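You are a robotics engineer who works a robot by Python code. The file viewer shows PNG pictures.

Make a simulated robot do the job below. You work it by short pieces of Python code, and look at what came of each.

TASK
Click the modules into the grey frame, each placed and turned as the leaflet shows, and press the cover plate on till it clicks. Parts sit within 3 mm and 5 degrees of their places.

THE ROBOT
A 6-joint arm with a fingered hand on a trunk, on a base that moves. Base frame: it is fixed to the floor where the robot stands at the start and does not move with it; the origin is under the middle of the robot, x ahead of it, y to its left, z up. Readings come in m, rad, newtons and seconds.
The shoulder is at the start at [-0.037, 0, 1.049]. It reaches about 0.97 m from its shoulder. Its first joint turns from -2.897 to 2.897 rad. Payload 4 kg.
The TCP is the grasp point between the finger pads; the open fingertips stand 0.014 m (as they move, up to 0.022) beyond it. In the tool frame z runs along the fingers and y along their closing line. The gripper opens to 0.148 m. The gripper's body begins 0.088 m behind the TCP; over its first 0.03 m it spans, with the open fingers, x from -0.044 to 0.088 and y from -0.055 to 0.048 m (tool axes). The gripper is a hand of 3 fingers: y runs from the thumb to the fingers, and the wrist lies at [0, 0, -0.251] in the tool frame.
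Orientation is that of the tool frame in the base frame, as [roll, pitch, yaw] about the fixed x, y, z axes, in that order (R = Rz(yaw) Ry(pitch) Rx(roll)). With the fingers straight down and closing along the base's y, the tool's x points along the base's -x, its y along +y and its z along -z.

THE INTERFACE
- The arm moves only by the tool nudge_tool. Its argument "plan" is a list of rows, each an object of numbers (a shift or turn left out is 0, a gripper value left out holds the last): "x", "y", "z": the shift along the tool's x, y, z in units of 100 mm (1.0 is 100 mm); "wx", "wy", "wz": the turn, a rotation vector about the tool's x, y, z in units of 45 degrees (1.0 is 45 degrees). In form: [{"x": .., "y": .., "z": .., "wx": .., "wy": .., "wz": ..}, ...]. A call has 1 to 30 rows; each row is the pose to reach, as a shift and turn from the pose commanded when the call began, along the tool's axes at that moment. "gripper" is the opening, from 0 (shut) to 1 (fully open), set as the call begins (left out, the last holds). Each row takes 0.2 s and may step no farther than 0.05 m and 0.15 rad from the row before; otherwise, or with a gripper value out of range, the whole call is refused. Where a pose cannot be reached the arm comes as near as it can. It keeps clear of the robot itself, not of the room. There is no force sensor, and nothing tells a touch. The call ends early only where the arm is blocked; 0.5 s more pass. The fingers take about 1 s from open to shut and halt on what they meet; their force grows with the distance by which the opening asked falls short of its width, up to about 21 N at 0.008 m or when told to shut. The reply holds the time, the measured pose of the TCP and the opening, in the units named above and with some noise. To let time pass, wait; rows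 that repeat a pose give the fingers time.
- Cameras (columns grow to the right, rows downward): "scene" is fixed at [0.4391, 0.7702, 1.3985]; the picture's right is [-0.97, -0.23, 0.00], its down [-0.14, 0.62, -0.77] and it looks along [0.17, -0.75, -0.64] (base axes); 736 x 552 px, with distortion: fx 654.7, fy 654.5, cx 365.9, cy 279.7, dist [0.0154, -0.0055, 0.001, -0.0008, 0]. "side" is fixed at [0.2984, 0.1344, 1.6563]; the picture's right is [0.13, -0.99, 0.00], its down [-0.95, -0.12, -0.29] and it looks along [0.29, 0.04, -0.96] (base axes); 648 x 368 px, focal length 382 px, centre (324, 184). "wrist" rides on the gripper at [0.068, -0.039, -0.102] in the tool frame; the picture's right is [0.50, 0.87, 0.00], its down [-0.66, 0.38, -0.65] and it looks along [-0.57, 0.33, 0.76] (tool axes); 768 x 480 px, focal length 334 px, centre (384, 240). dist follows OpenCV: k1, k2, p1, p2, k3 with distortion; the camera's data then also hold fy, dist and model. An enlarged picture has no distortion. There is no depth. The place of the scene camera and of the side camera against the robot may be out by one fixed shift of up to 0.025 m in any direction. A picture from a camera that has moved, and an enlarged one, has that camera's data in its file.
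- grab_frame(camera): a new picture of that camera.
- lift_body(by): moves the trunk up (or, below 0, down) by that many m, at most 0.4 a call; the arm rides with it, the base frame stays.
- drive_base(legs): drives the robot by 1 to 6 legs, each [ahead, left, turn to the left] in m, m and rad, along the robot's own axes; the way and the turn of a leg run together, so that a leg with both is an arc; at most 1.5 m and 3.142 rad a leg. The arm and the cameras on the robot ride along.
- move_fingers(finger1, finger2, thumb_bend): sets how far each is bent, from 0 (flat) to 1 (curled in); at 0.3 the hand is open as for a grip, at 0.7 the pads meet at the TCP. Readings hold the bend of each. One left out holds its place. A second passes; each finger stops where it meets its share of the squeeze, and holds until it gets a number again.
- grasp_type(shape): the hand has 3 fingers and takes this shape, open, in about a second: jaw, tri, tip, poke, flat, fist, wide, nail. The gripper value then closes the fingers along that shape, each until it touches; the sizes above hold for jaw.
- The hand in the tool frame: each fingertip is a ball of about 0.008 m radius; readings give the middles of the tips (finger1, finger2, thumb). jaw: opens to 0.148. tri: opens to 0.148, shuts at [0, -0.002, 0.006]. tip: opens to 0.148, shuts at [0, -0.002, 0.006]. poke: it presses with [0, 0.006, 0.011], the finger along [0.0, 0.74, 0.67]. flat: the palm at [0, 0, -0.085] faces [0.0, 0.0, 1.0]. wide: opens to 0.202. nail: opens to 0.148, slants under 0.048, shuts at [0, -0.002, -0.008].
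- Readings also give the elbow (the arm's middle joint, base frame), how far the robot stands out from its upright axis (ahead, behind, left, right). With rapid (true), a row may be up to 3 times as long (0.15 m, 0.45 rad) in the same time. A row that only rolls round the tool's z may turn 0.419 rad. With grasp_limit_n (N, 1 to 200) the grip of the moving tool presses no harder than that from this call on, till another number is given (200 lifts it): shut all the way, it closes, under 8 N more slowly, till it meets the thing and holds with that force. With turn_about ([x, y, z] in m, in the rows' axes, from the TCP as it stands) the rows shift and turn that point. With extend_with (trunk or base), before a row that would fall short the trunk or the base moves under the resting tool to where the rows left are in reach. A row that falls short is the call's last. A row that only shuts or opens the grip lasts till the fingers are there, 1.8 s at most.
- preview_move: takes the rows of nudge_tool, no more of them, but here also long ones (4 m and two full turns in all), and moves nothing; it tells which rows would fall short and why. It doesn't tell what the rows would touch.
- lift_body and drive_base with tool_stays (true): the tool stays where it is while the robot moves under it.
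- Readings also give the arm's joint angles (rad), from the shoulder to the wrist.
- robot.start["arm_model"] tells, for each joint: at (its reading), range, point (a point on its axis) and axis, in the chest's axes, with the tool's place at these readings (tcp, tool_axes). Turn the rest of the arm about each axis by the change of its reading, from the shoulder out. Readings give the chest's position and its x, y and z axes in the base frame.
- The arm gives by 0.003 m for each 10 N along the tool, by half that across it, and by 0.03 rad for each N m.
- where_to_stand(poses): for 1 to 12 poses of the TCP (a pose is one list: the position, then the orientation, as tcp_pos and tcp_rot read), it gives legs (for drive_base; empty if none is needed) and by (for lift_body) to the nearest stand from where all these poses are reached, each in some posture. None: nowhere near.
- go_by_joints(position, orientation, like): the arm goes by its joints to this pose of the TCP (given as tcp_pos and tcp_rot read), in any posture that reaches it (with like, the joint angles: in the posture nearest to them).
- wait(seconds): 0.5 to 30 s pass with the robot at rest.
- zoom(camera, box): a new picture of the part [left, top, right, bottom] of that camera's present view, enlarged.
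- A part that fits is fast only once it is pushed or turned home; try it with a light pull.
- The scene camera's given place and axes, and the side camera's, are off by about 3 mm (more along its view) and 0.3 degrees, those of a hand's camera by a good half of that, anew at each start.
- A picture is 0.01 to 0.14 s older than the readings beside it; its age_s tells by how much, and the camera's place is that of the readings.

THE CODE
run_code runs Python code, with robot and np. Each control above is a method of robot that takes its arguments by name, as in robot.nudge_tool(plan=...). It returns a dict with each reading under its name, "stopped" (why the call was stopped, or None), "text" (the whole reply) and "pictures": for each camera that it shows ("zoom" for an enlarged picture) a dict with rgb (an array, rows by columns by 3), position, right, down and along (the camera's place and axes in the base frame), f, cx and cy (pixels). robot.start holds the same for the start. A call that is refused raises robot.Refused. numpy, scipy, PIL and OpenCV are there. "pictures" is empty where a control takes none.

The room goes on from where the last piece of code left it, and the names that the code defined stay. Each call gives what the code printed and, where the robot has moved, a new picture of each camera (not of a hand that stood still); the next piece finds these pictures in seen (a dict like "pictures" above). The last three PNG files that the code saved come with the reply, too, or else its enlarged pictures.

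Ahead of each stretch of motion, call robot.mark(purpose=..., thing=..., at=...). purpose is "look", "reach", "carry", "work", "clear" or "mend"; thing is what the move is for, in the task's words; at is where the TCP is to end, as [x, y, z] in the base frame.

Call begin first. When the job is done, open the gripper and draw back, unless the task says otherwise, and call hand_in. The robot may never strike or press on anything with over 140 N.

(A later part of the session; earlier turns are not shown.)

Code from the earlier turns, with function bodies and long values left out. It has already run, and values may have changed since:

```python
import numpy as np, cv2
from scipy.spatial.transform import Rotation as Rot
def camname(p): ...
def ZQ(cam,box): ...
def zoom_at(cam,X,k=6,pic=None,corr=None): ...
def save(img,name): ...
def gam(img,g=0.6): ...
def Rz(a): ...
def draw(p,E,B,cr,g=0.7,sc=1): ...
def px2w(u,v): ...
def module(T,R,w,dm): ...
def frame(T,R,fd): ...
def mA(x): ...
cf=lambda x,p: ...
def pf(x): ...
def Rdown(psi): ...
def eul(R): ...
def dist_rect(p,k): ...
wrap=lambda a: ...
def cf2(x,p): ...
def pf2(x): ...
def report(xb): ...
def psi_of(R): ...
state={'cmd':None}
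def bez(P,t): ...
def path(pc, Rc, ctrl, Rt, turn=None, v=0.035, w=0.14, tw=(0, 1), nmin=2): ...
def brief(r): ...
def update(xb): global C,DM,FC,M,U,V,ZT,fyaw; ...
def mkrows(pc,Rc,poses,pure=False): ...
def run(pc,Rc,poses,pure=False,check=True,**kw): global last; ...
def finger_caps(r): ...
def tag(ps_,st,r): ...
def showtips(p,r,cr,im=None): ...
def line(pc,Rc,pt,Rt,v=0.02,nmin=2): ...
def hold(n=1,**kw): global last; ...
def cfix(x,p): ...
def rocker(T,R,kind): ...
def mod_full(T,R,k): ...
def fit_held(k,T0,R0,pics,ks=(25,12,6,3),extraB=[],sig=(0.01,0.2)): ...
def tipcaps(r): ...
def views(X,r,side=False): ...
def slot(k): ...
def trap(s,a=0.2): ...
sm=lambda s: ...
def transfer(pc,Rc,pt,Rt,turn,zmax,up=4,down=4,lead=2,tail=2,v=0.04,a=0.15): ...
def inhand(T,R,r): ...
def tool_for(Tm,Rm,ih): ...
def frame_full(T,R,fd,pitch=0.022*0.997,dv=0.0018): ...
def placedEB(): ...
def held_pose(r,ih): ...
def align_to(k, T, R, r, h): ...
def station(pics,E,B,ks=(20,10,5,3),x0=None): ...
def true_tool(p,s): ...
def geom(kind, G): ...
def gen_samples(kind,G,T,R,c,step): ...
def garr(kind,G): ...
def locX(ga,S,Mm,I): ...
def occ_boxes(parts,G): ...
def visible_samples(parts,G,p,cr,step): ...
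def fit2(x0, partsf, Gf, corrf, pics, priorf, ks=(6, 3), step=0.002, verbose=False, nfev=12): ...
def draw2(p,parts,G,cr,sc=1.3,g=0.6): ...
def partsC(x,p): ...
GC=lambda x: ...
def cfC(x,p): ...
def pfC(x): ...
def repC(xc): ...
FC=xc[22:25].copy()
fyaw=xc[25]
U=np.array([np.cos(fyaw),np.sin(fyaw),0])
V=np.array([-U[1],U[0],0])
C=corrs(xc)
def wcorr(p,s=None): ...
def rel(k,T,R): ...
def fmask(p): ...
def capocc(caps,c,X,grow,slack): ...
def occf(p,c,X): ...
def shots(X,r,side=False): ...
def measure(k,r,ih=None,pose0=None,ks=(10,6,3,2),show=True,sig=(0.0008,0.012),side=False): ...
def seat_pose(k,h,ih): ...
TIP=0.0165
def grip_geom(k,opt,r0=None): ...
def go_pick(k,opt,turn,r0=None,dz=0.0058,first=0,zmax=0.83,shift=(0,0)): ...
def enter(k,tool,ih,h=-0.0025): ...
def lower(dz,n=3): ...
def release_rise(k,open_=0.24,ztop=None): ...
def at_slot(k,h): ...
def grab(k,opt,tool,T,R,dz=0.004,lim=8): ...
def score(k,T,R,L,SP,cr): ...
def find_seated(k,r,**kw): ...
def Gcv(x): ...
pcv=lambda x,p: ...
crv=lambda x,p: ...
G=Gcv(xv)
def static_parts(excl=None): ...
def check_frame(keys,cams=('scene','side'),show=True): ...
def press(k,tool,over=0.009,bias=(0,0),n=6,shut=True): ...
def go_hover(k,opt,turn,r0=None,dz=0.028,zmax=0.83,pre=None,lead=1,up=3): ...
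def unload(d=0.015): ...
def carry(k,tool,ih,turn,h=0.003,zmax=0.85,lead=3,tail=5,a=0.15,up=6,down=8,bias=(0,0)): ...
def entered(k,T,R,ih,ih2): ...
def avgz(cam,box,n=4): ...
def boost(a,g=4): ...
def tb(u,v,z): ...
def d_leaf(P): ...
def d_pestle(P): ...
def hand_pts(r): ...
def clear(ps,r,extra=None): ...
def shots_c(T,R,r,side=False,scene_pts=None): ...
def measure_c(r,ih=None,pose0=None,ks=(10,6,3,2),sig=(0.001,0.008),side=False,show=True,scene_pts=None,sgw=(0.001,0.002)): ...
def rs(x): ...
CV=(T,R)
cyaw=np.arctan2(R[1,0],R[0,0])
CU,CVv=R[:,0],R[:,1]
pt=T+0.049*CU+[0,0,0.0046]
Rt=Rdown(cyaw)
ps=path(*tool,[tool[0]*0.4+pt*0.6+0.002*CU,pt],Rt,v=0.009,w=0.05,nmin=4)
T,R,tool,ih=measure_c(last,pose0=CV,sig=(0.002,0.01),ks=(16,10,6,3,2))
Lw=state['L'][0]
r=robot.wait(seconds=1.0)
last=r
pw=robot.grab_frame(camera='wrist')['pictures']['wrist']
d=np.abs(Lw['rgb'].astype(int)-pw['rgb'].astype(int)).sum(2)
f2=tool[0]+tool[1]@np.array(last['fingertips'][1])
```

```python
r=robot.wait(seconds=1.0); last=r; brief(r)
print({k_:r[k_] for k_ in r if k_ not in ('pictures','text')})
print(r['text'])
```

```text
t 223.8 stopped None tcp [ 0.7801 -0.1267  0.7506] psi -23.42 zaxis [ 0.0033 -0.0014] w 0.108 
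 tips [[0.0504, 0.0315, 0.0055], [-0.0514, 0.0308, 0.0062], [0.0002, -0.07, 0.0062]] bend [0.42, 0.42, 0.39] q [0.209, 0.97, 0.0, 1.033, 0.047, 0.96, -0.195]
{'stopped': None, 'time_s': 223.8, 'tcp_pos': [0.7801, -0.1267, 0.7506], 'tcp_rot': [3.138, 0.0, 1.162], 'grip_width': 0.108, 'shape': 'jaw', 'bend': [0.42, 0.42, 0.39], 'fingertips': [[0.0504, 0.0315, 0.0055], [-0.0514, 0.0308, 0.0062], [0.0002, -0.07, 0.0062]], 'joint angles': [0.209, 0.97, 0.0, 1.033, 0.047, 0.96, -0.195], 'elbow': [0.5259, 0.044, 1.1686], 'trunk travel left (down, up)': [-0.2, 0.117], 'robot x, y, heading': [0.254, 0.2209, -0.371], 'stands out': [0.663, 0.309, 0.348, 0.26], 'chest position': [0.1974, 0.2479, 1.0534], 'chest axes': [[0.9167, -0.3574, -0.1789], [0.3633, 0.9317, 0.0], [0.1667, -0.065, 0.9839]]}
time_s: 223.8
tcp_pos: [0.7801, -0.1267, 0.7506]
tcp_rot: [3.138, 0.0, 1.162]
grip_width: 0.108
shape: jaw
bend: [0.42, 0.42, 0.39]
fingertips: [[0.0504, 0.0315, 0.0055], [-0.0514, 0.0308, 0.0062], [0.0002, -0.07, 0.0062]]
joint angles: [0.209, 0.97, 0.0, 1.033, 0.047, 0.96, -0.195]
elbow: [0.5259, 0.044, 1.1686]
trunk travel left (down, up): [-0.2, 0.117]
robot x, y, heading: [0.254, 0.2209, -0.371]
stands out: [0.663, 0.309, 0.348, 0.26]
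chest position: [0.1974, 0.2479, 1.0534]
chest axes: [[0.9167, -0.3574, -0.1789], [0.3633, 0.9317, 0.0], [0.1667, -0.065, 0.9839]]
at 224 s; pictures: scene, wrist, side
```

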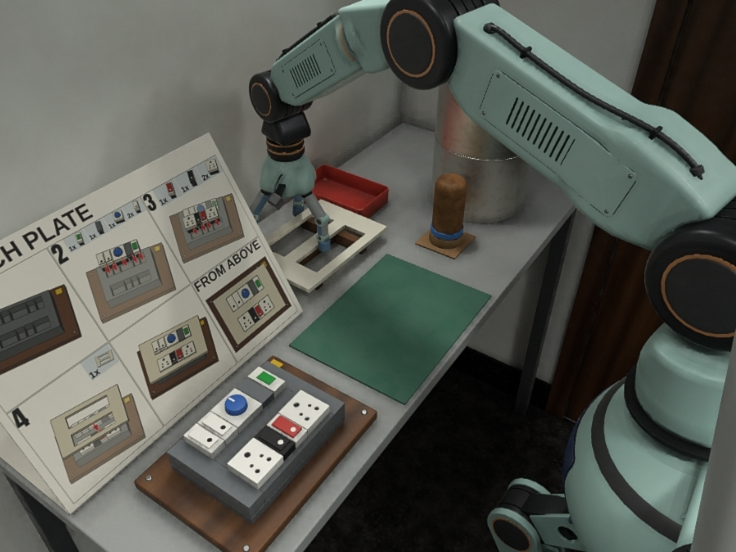

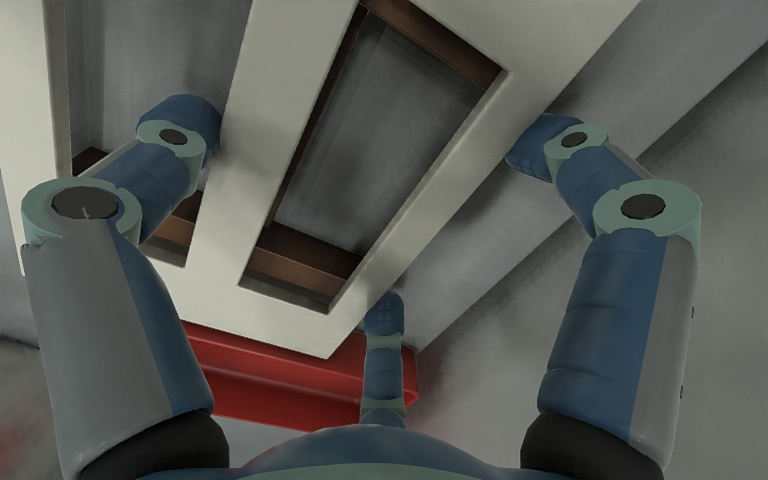

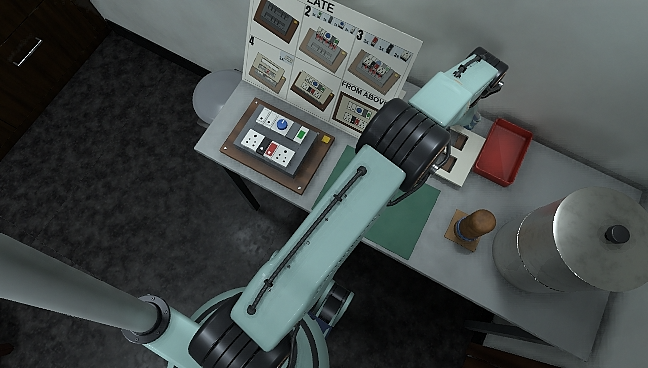

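```python
robot.mark(purpose='carry',thing='cover plate',at=[float(v) for v in tool_for(FC+[0,0,0.024],Rz(fyaw),ih)[0]])
pc,Rc=tool
run(pc,Rc,[(pc+[0,0,z],Rc) for z in (0.003,0.009,0.015,0.020)])
T,R,tool,ih2=measure_c(last,ih,sig=(0.002,0.02),ks=(16,10,6,3,2))
print([R.T@(tool[0]+tool[1]@np.array(t)-T)*1000 for t in last['fingertips']])
```

```text
4 rows t 224.9 stopped None tcp [ 0.7805 -0.1266  0.7711] psi -23.42 zaxis [0.0041 0.0004] w 0.1082 
 tips [[0.0504, 0.0315, 0.0055], [-0.0514, 0.0308, 0.0062], [0.0002, -0.07, 0.0062]] bend [0.42, 0.42, 0.39] q [0.209, 0.937, 0.0, 1.038, 0.047, 0.986, -0.195]
 err mm [-0.803  -0.4773  0.144 ] rot deg [-0.0298  0.0235 -0.0274]
true tcp [ 0.7813 -0.1257  0.7715] zaxis [0.0075 0.0002] inhand [ -1.7424 -51.3293   3.1626] [-0.1209  0.354   0.1573] dev [0.9545 0.7688 0.0163] [ 0.0799 -0.1103  0.1758] sd [0.135  0.2963 0.2296] [0.0205 0.0155 0.0173]
cover rel frame [ 196.9242 -362.3621   -0.5741] rpy [ 0.0611 -0.0362 -1.8357]
[array([82.9847, 51.919 , -1.7154]), array([ 82.0102, -49.877 ,  -2.6354]), array([-18.6462,   2.0001,  -3.1485])]
at 225 s; pictures: scene, wrist, side, a.png, b.png
```

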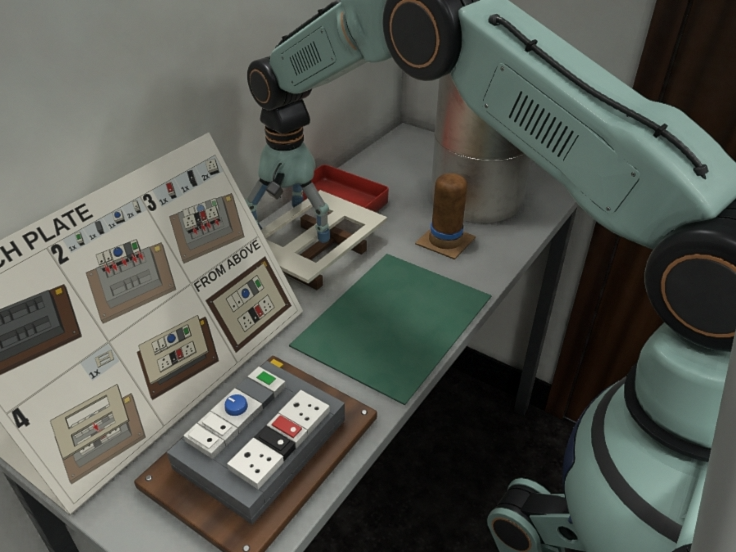

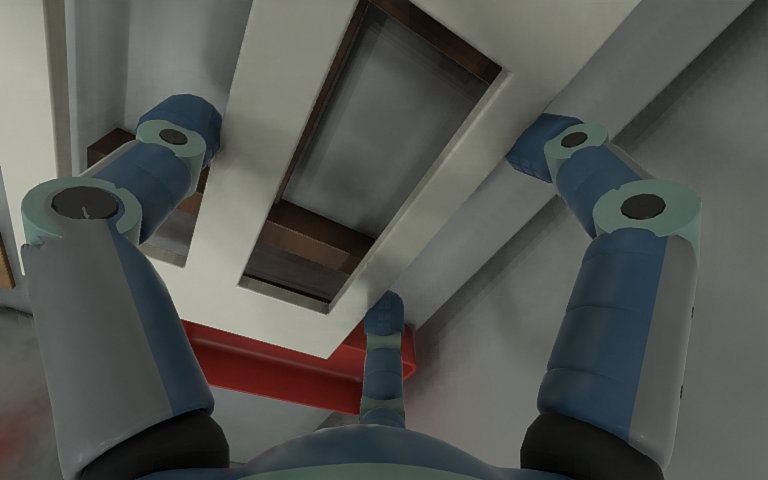

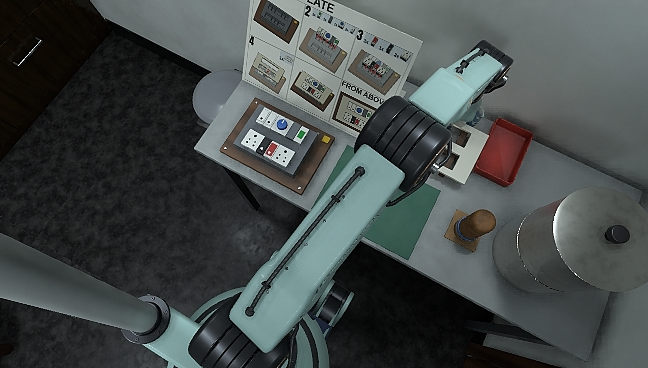

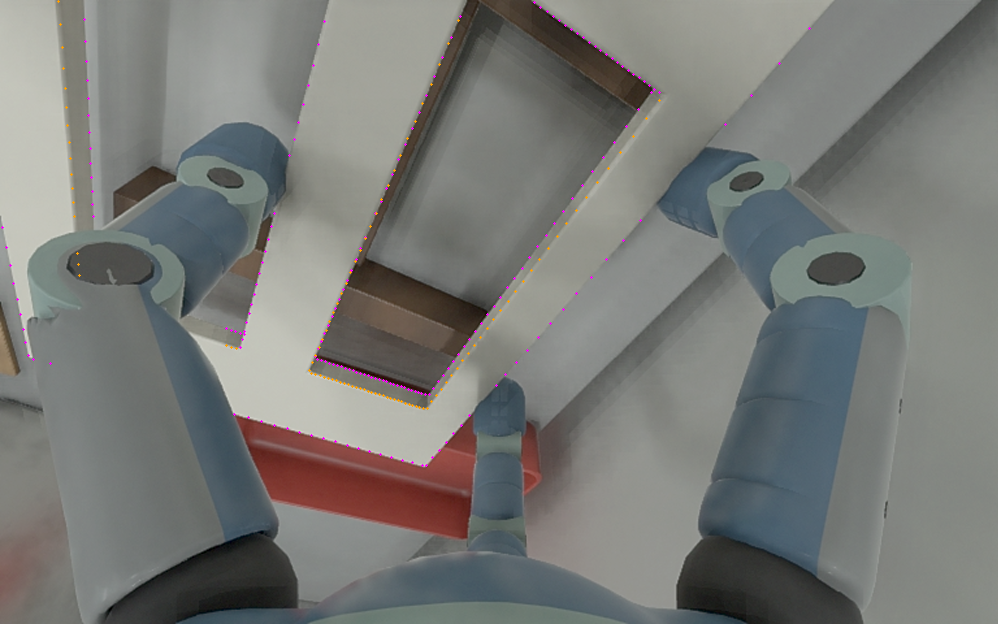

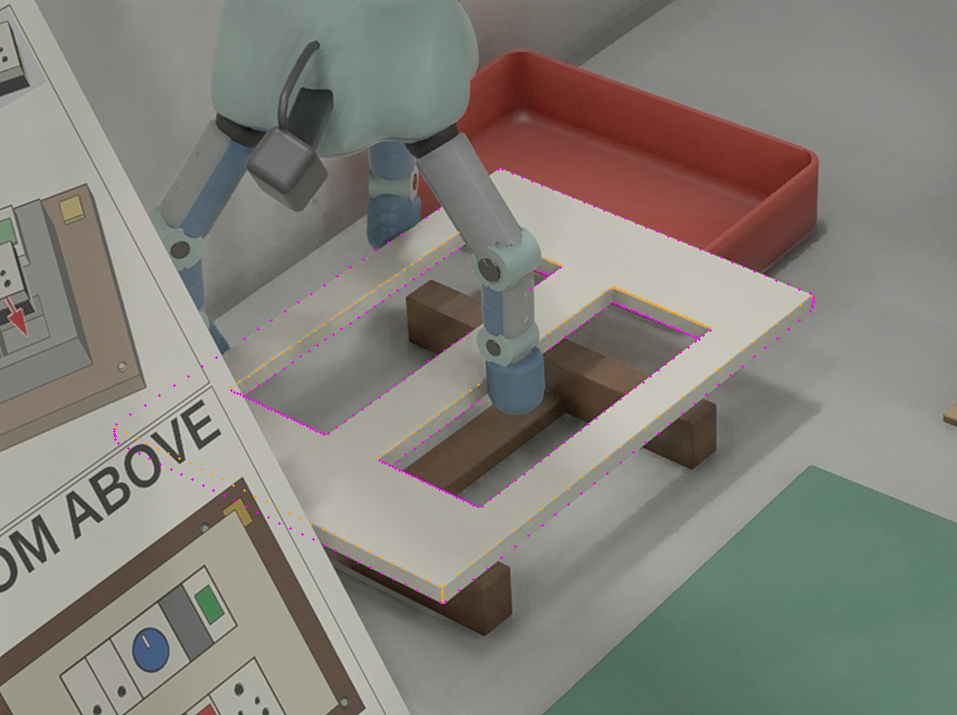

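```python
ih=ih2
FW=np.array([G['ro']+G['cpl']/2,0,-G['ct']])
def cover_pose(u,z,al,v=0,yaw=0):
    Rm=Rz(fyaw+np.radians(yaw))@Rot.from_euler('y',al,degrees=True).as_matrix()
    return FC+u*U+v*V+[0,0,z]-Rm@FW,Rm
Tm,Rm=cover_pose(0.0592,0.016,12.4,v=-0.0002); pt,Rt=tool_for(Tm,Rm,ih)
a,b=G['ca'],G['cb']
E=np.array([[x,y,-G['ct']] for x in np.linspace(-a,a,9) for y in np.linspace(-b,b,13)]); Et=E@ih[1].T+ih[0]
pc,Rc=tool
ctrl=[tb(0.70,0.168,0.782),tb(0.52,0.15,0.80),tb(0.55,0.27,0.84),pt+[0,0,0.045]-0.02*V,pt+[0,0,0.04],pt]
ps=path(pc,Rc,ctrl,Rt,v=0.038,tw=(0.35,0.85))
c=clear(ps,0.07,Et)
def zfr(p,R):
    X=np.r_[Et,np.array(last['fingertips'])+[0,0,0.011]]@R.T+p; q=(X-FC)@Rz(fyaw)
    m=(abs(q[:,0])<0.066)&(abs(q[:,1])<0.092); return q[m,2].min()*1000 if m.any() else 99
print(len(ps)); print(np.c_[c,[round(zfr(*p),1) for p in ps],[np.round((Rz(fyaw).T@(p-pt))[:2]*1000,1) for p,_ in ps]])
print(robot.preview_move(plan=mkrows(pc,Rc,ps))['text'][:200])
```

```text
25
[[  26.    71.    39.   765.   167.   773.    99.   185.6 -363.8]
 [  27.    61.    51.   754.   167.   774.    99.   173.8 -363.9]
 [  27.    49.    67.   738.   167.   776.    99.   158.1 -363.9]
 [  27.    37.    86.   719.   168.   779.    99.   138.7 -363.3]
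 [  26.    30.   108.   696.   170.   783.    99.   116.5 -361.4]
 [  23.    33.   132.   673.   174.   787.    99.    92.8 -357. ]
 [  15.    40.   156.   649.   182.   792.    99.    69.  -349.1]
 [  21.    52.   178.   627.   195.   798.    99.    46.8 -336.6]
 [  33.    69.   197.   607.   213.   804.    99.    27.5 -318.6]
 [  38.    92.   211.   592.   236.   810.    99.    11.9 -295.1]
 [  51.   121.   219.   580.   265.   816.    99.     0.5 -266.3]
 [  60.   154.   222.   573.   298.   821.    99.    -6.8 -233.1]
 [  65.   189.   220.   569.   334.   825.    46.3  -10.6 -197.2]
 [  67.   226.   216.   568.   371.   829.    49.4  -11.5 -160.4]
 [  67.   262.   209.   569.   406.   831.    51.2  -10.6 -124.8]
 [  66.   294.   201.   571.   439.   831.    51.7   -8.6  -92.3]
 [  63.   322.   194.   574.   467.   830.    50.7   -6.3  -64.4]
 [  61.   345.   186.   576.   489.   828.    48.4   -4.1  -41.8]
 [  57.   361.   180.   578.   506.   825.    45.    -2.4  -25. ]
 [  54.   373.   176.   579.   518.   820.    40.7   -1.2  -13.5]
 [  51.   380.   173.   580.   525.   816.    35.7   -0.5   -6.4]
 [  48.   384.   172.   580.   529.   810.    30.4   -0.2   -2.5]
 [  46.   386.   172.   580.   531.   805.    25.1   -0.    -0.7]
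 [  43.   386.   172.   580.   531.   800.    20.3   -0.    -0.1]
 [  41.   386.   172.   580.   531.   796.    16.4    0.     0. ]]
every row is in reach
fingertips at the last pose, as now bent (base frame): [[0.777, 0.318, 0.783], [0.74, 0.225, 0.783], [0.667, 0.308, 0.805]]
at 225 s; pictures: scene, wrist, side
```

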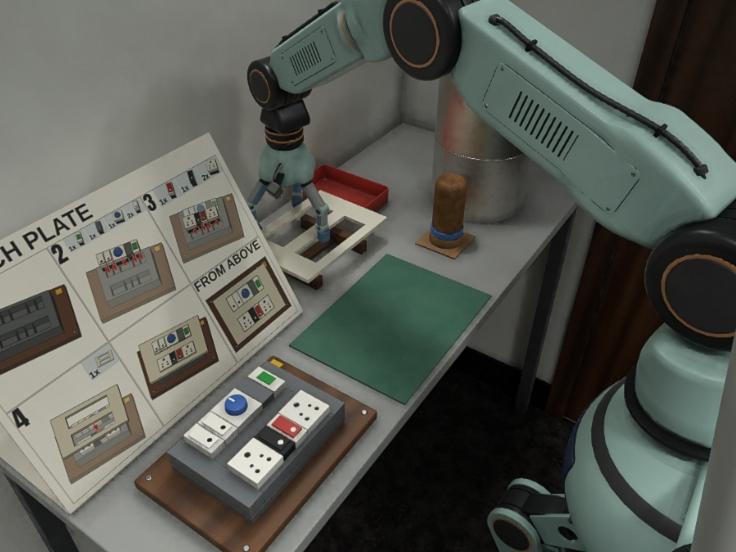

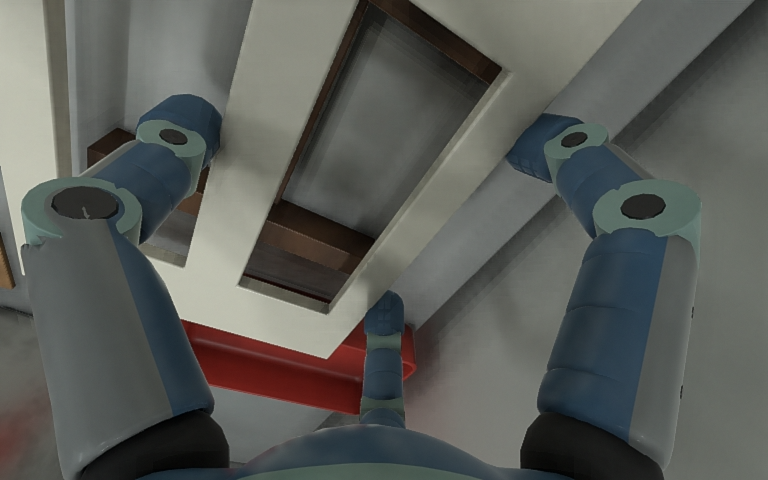

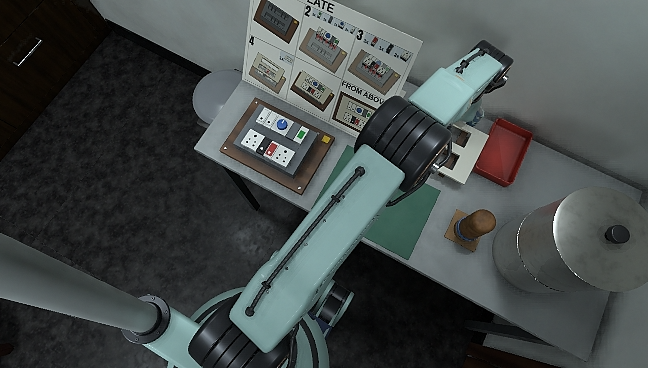

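```python
ctrl=[tb(0.68,0.167,0.782),tb(0.50,0.135,0.80),tb(0.55,0.245,0.835),pt+[0,0,0.04]-0.02*V,pt+[0,0,0.038],pt]
ps=path(pc,Rc,ctrl,Rt,v=0.036,tw=(0.35,0.85))
c=clear(ps,0.07,Et); z=[round(zfr(*p),1) for p in ps]; print(len(ps),c[:,:3].min(0),z)
assert c[:,0].min()>=22 and c[:,1].min()>=22 and len(ps)<=30
robot.mark(purpose='carry',thing='cover plate',at=[float(v) for v in pt-[0,0,0.0105]])
run(pc,Rc,ps)
def report(T,R):
    f=lambda X: (Rz(fyaw).T@(T+R@np.array(X)-FC)*1000).round(2)
    rw=G['crw']; print('far wall L',f(FW+[0,rw,0]),'R',f(FW-[0,rw,0]),' near wall of far window',f([G['ro']-G['cpl']/2,0,-G['ct']]))
T,R,tool,ih2=measure_c(last,ih,sig=(0.002,0.01),ks=(16,10,6,3,2)); report(T,R)
```

```text
27 [26. 26. 40.] [99, 99, 99, 99, 99, 99, 99, 99, 99, 99, 99, 99, 99, 99, np.float64(44.3), np.float64(45.7), np.float64(48.4), np.float64(48.1), np.float64(46.7), np.float64(44.4), np.float64(41.2), np.float64(37.3), np.float64(33.0), np.float64(28.4), np.float64(23.9), np.float64(19.8), np.float64(16.4)]
27 rows t 230.7 stopped None tcp [0.7317 0.2817 0.7952] psi -21.73 zaxis [-0.194   0.0751] w 0.1085 
 tips [[0.0519, 0.0309, 0.006], [-0.0511, 0.0327, 0.0063], [0.0, -0.0685, 0.0057]] bend [0.42, 0.42, 0.39] q [-0.426, 0.658, 0.0, 1.597, 0.016, 0.915, 0.422]
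 err mm [-1.9995 -1.9112 -0.9824] rot deg [-0.1992  0.0388 -0.1404]
true tcp [0.7342 0.2825 0.7959] zaxis [-0.1951  0.0789] inhand [ -1.6136 -51.1543   3.5342] [-0.1931  0.0662  0.191 ] dev [2.665  0.8873 0.4183] [ 0.0532 -0.1796  0.0415] sd [0.0129 0.0208 0.0267] [0.0116 0.0159 0.0121]
cover rel frame [ 4.8416 -0.7596 34.686 ] rpy [-0.0862 12.2156 -0.1175]
far wall L [60.36 65.91 15.49] R [ 60.13 -67.68  15.69]  near wall of far window [14.87 -0.79 25.41]
at 231 s; pictures: scene, wrist, side, a.png, b.png
```

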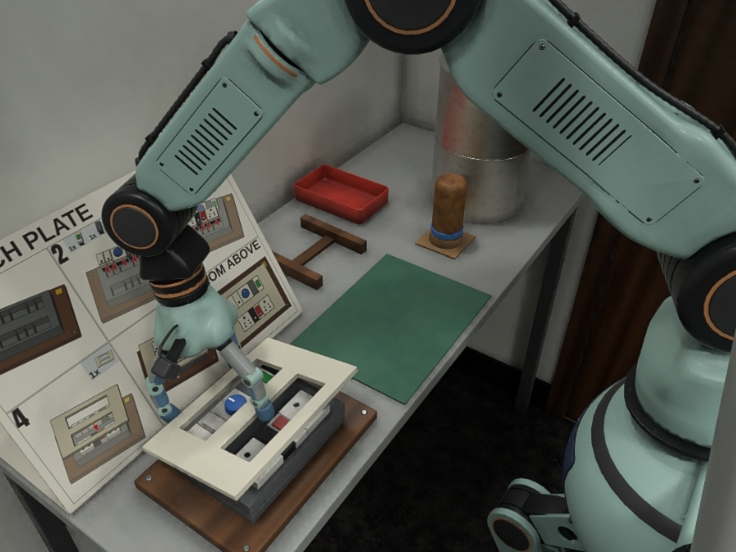

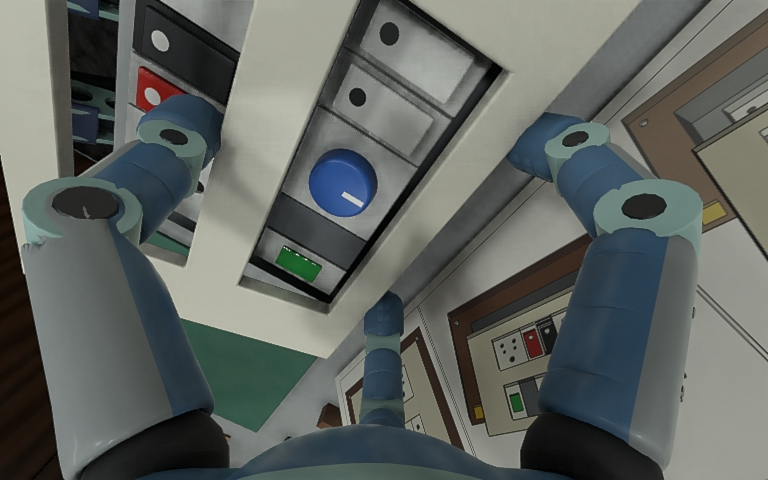

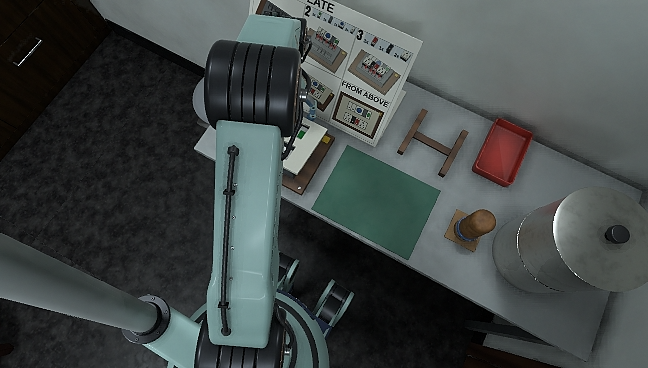

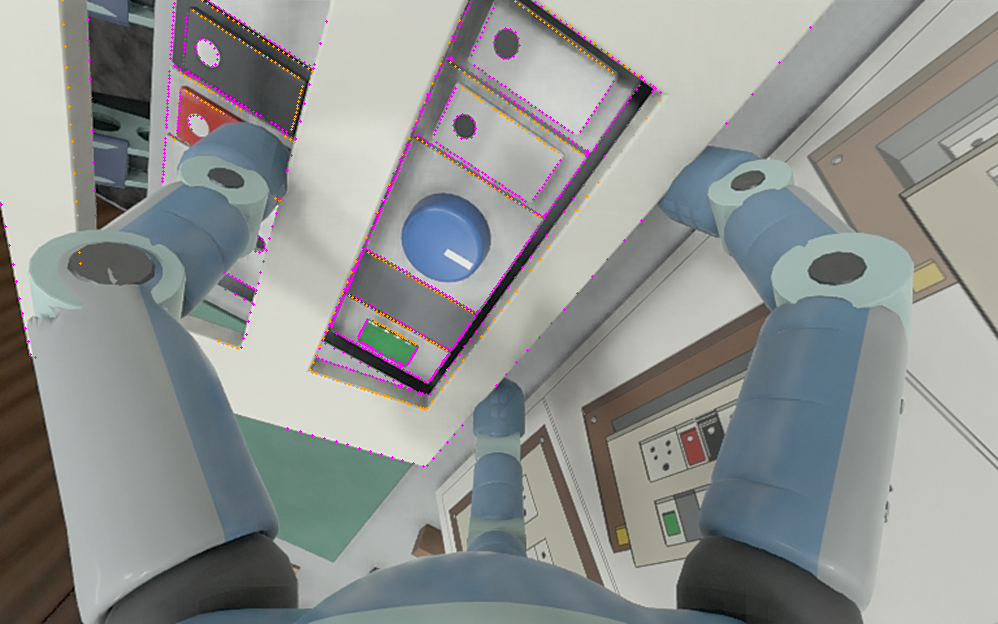

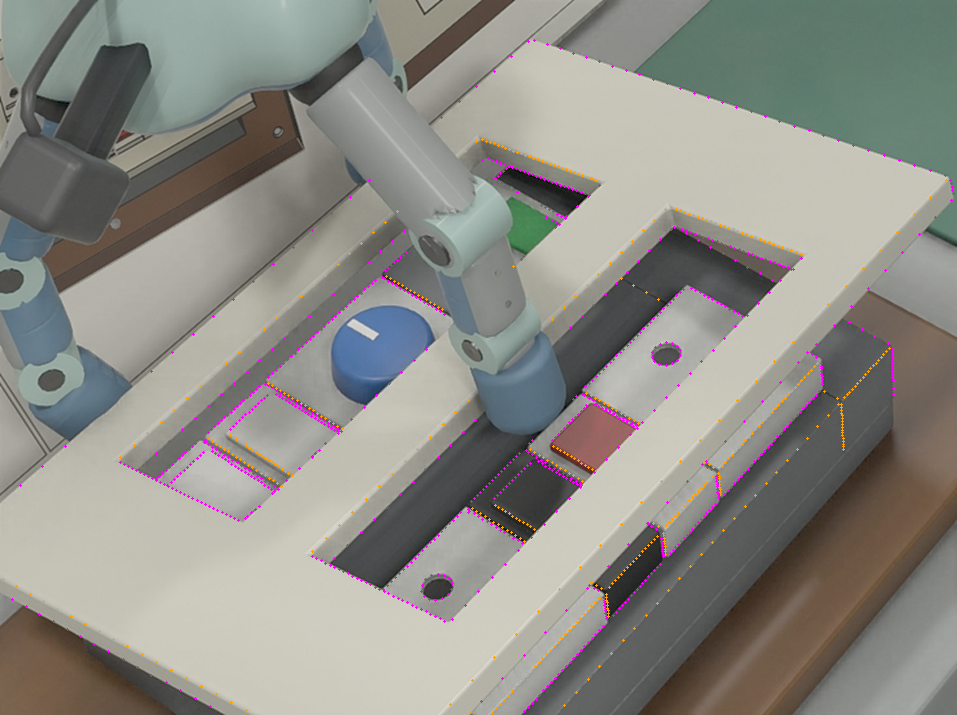

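```python
ih=ih2; al=12.3
ps=[tool_for(*cover_pose(0.0592,z,al,v=-0.0001),ih) for z in (0.0150,0.0135,0.011,0.008,0.0060)]
run(*tool,ps)
T,R,tool,ih2=measure_c(last,ih,sig=(0.001,0.006),ks=(10,6,3,2)); report(T,R)
print('thumb',(Rz(fyaw).T@(tool[0]+tool[1]@np.array(last['fingertips'][2])-FC)*1000))
```

```text
5 rows t 232.0 stopped None tcp [0.7315 0.2844 0.7876] psi -21.73 zaxis [-0.194   0.0751] w 0.1085 
 tips [[0.0519, 0.0309, 0.006], [-0.0511, 0.0327, 0.0063], [0.0, -0.0685, 0.0057]] bend [0.42, 0.42, 0.39] q [-0.426, 0.674, 0.0, 1.6, 0.016, 0.897, 0.422]
 err mm [-2.0365  0.7931  1.2792] rot deg [-0.3273 -0.1125 -0.0921]
true tcp [0.7333 0.2836 0.7866] zaxis [-0.1961  0.0801] inhand [ -1.539  -51.1894   3.5834] [-0.2454  0.012   0.1042] dev [ 1.7776 -0.7477 -0.8729] [ 0.2114  0.0935 -0.0581] sd [0.0119 0.0183 0.025 ] [0.0126 0.0172 0.0118]
cover rel frame [ 3.5352 -0.0369 25.3947] rpy [-0.1035 12.2402 -0.1722]
far wall L [59.11 66.58  6.15] R [ 58.76 -67.01   6.39]  near wall of far window [13.56 -0.08 16.12]
thumb [-13.8225   1.591   26.9957]
at 232 s; pictures: scene, wrist, side, a.png, b.png
```

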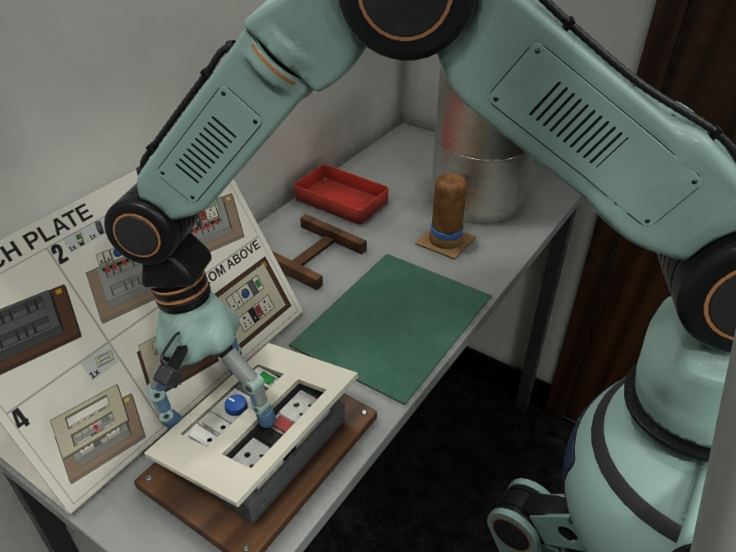

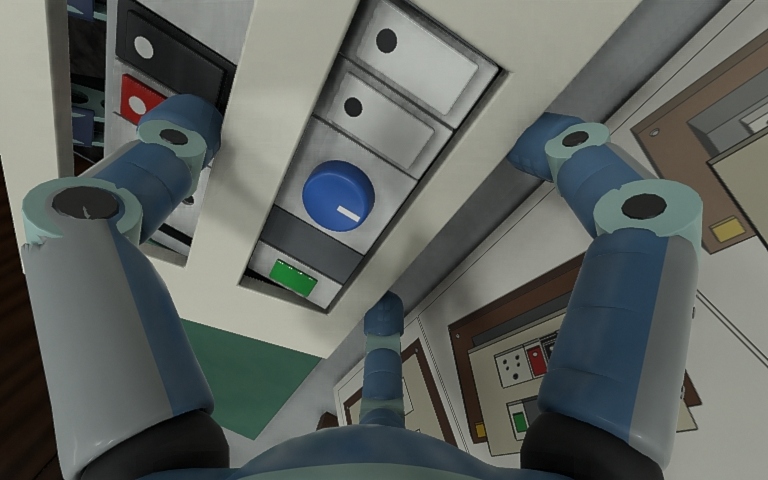

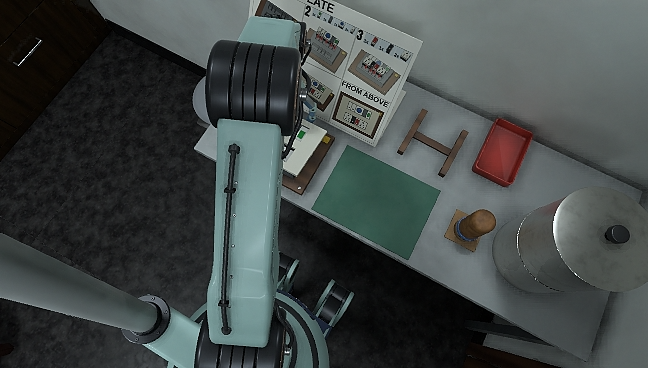

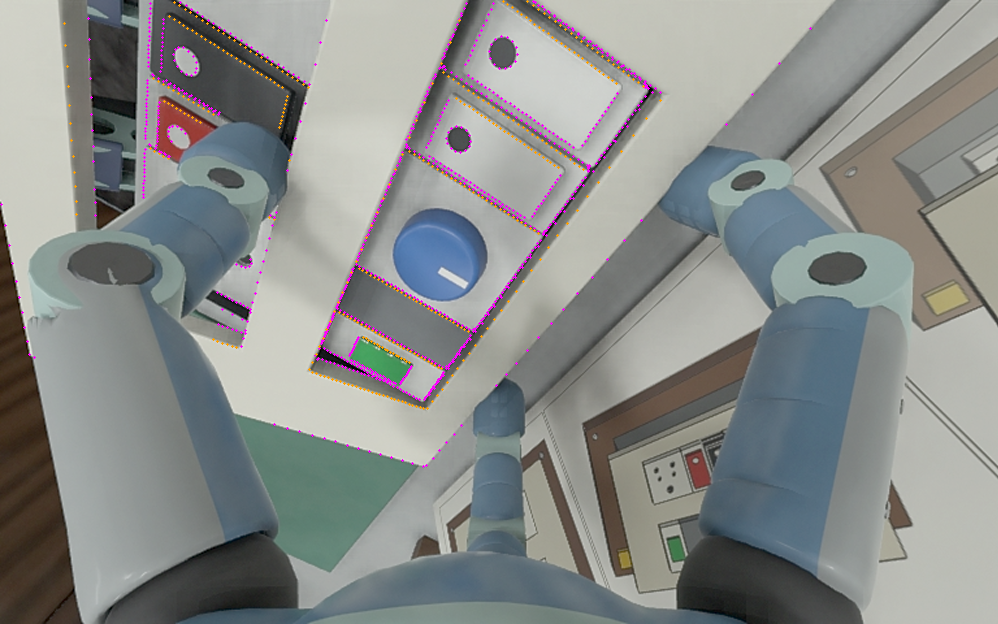

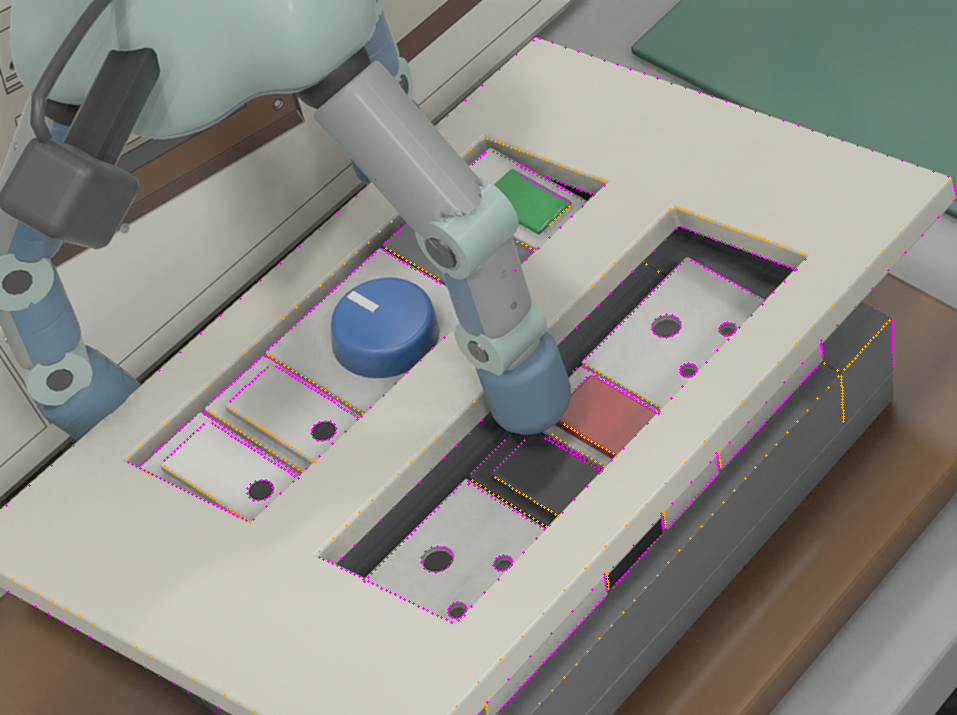

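```python
r=robot.move_fingers(thumb_bend=0.31); last=r; brief(r)
def find_cover(r,cands):
    L=shots_c(FC+[0,0,0.012],Rz(fyaw),r); SP=static_parts('cover')
    cr=lambda p: wcorr(p,state.get('s0',np.zeros(6))) if camname(p)=='wrist' else C['scene']
    sc=[score('cover',T_,R_,[L[4]],SP,cr) for T_,R_ in cands]; i=int(np.argmax(sc)); print(np.round(sc,2),i); return cands[i]
cands=[cover_pose(0.058,z,al_) for z in (0.0005,0.003,0.006) for al_ in (0,2,4,6,9,12)]
p0=find_cover(last,cands)
T,R,tool,_=measure_c(last,pose0=p0,sig=(0.002,0.02),ks=(14,8,5,3,2),sgw=(0.002,0.004)); report(T,R)
```

```text
t 233.2 stopped None tcp [0.7318 0.2843 0.7878] psi -21.73 zaxis [-0.1959  0.0758] w 0.1122 
 tips [[0.0509, 0.0301, 0.0063], [-0.0518, 0.0311, 0.0064], [0.0, -0.086, 0.004]] bend [0.42, 0.41, 0.32] q [-0.426, 0.674, 0.0, 1.599, 0.017, 0.899, 0.421]
[0.42 0.49 0.32 0.26 0.21 0.13 0.74 0.51 0.33 0.31 0.16 0.2  0.31 0.23 0.21 0.14 0.11 0.13] 6
true tcp [0.7336 0.2835 0.7868] zaxis [-0.1993  0.0831] inhand [ -2.1127 -51.5741  21.0386] [ -0.3114 -12.5643   0.5823] dev [-0.1347 -0.2697 -1.0355] [-0.1116 -0.0604  0.1089] sd [0.0145 0.022  0.0312] [0.0166 0.0242 0.0135]
cover rel frame [-0.2184 -0.3003  8.908 ] rpy [-0.082  -0.0969  0.109 ]
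far wall L [57.86 66.59  1.97] R [ 58.11 -66.99   2.16]  near wall of far window [11.56 -0.29  1.98]
at 233 s; pictures: scene, wrist, side, a.png, b.png
```

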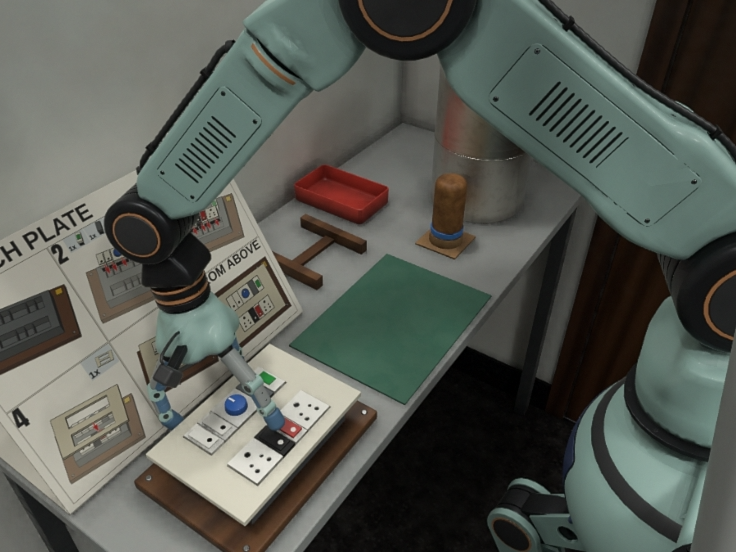

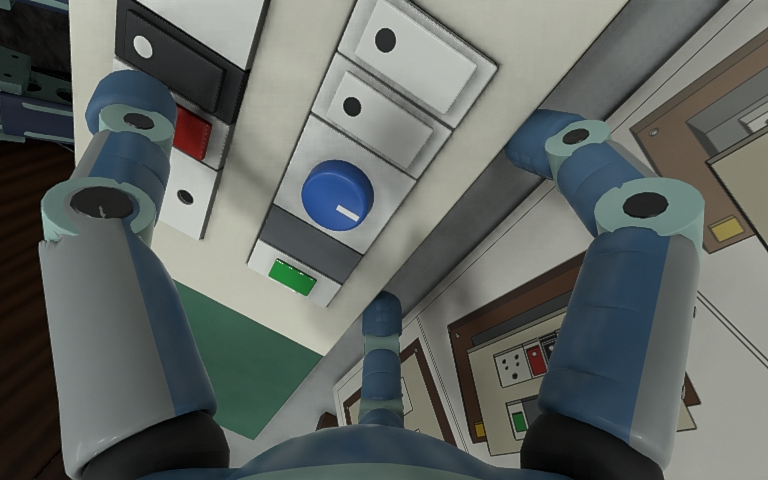

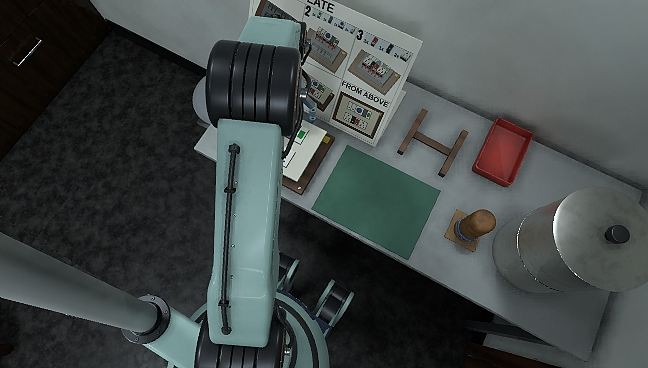

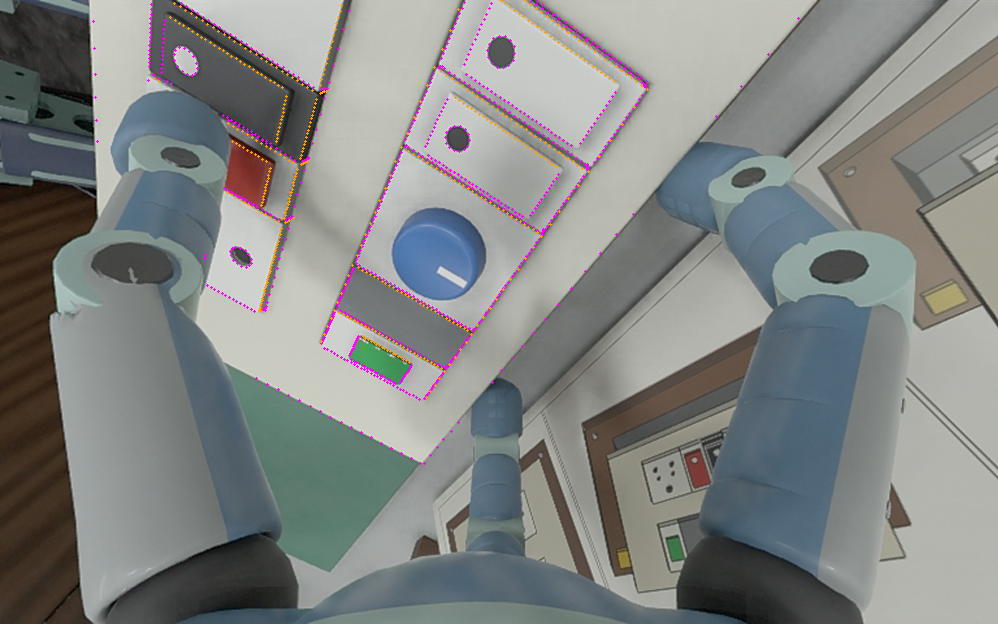

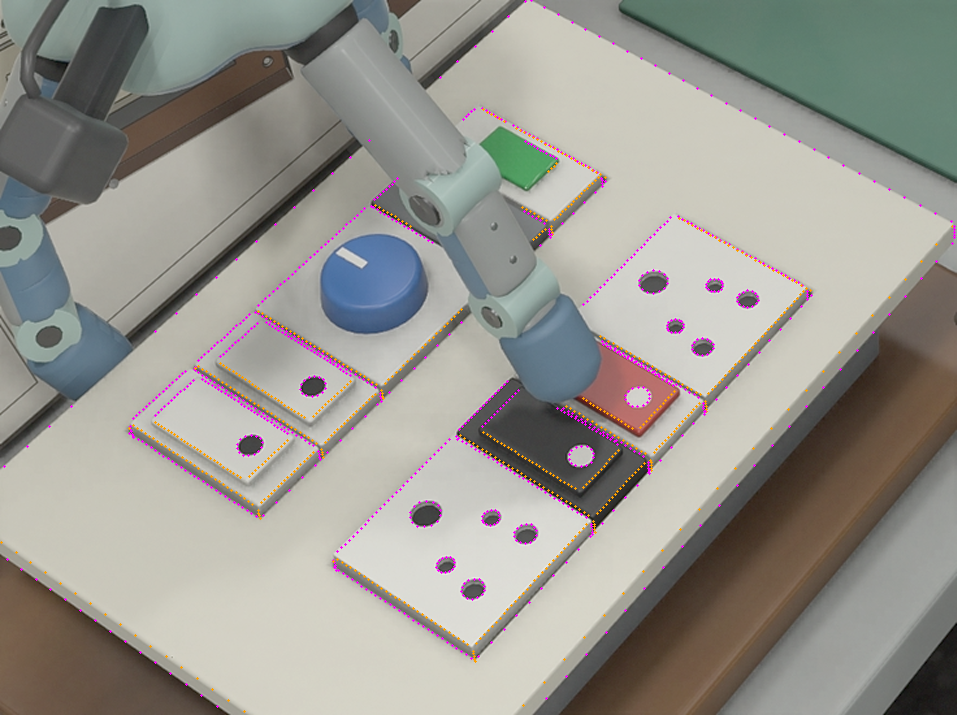

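```python
cover_now=(T,R)
pc,Rc=tool; Rt=Rdown(fyaw+np.pi/6); pt=FC+[0,0,0.0089+TIP+0.004]
ps=[(pc+[0,0,0.001],Rc)]+path(pc+[0,0,0.001],Rc,[pc+[0,0,0.035],pc+[0,0,0.032]-0.01*U,pt+[0,0,0.018],pt],Rt,v=0.02,w=0.13,tw=(0.1,0.85))
for p,R_ in ps:
    o=[]
    for t in (np.pi/6,5*np.pi/6,-np.pi/2):
        o+=list((Rz(fyaw).T@(p+R_@np.array([0.0802*np.cos(t),0.0802*np.sin(t),0.0063])-FC)*1000-[0,0,10.2]).round(0))
    print(np.array(o))
print(clear(ps,0.08)[:,0])
```

```text
[ 93.  70.  -5.  92. -68.  -6. -25.   2.  20.]
[ 92.  71.   3.  92. -68.   3. -25.   1.  29.]
[ 86.  73.  14.  95. -66.  14. -28.  -4.  37.]
[ 72.  76.  23.  95. -61.  23. -34. -12.  40.]
[ 52.  79.  27.  91. -55.  27. -43. -21.  39.]
[ 30.  80.  26.  83. -48.  26. -55. -30.  33.]
[ 11.  80.  23.  75. -43.  23. -64. -37.  25.]
[  1.  80.  18.  71. -40.  18. -68. -40.  18.]
[ -0.  80.  13.  69. -40.  13. -69. -40.  13.]
[32. 37. 40. 44. 50. 57. 62. 63. 62.]
at 233 s; pictures: none, as the robot has not moved
```

```python
robot.mark(purpose='work',thing='cover plate',at=[float(v) for v in FC+[0,0,0.0069+TIP]])
run(pc,Rc,ps,gripper=0.932,grasp_limit_n=200)
T,R,tool,_=measure_c(last,pose0=cover_now,sig=(0.001,0.01),ks=(12,8,5,3,2),sgw=(0.002,0.004)); report(T,R)
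print([(Rz(fyaw).T@(tool[0]+tool[1]@np.array(t)-FC)*1000).round(1) for t in last['fingertips']])
```

```text
9 rows t 235.5 stopped None tcp [0.6815 0.302  0.7973] psi 9.12 zaxis [-0.0028 -0.0055] w 0.1385 
 tips [[0.067, 0.0394, 0.0064], [-0.0657, 0.0387, 0.0063], [0.0, -0.0774, 0.0059]] bend [0.33, 0.33, 0.33] q [-0.524, 0.482, 0.0, 1.974, -0.185, 0.541, 0.145]
 err mm [-0.7367 -0.2648 -0.6221] rot deg [-0.3148  0.1592  0.5049]
true tcp [0.6825 0.3016 0.7974] zaxis [-0.003  -0.0019] inhand [ 0.7639 -0.5028 19.9917] [  0.1795  -0.0445 -30.3599] dev [-0.1201  0.1821 -0.061 ] [ 0.1763  0.1705 -0.0193] sd [0.0173 0.0229 0.0325] [0.0195 0.0236 0.0148]
cover rel frame [-0.3966 -0.1745  8.8469] rpy [0.0204 0.126  0.0896]
far wall L [57.67 66.71  1.8 ] R [ 57.88 -66.87   1.75]  near wall of far window [11.35 -0.15  1.88]
[array([ 0.5, 77.2, 22.2]), array([ 67.1, -37.6,  22.5]), array([-66.3, -39.8,  23.2])]
at 235 s; pictures: scene, wrist, side, a.png, b.png
```

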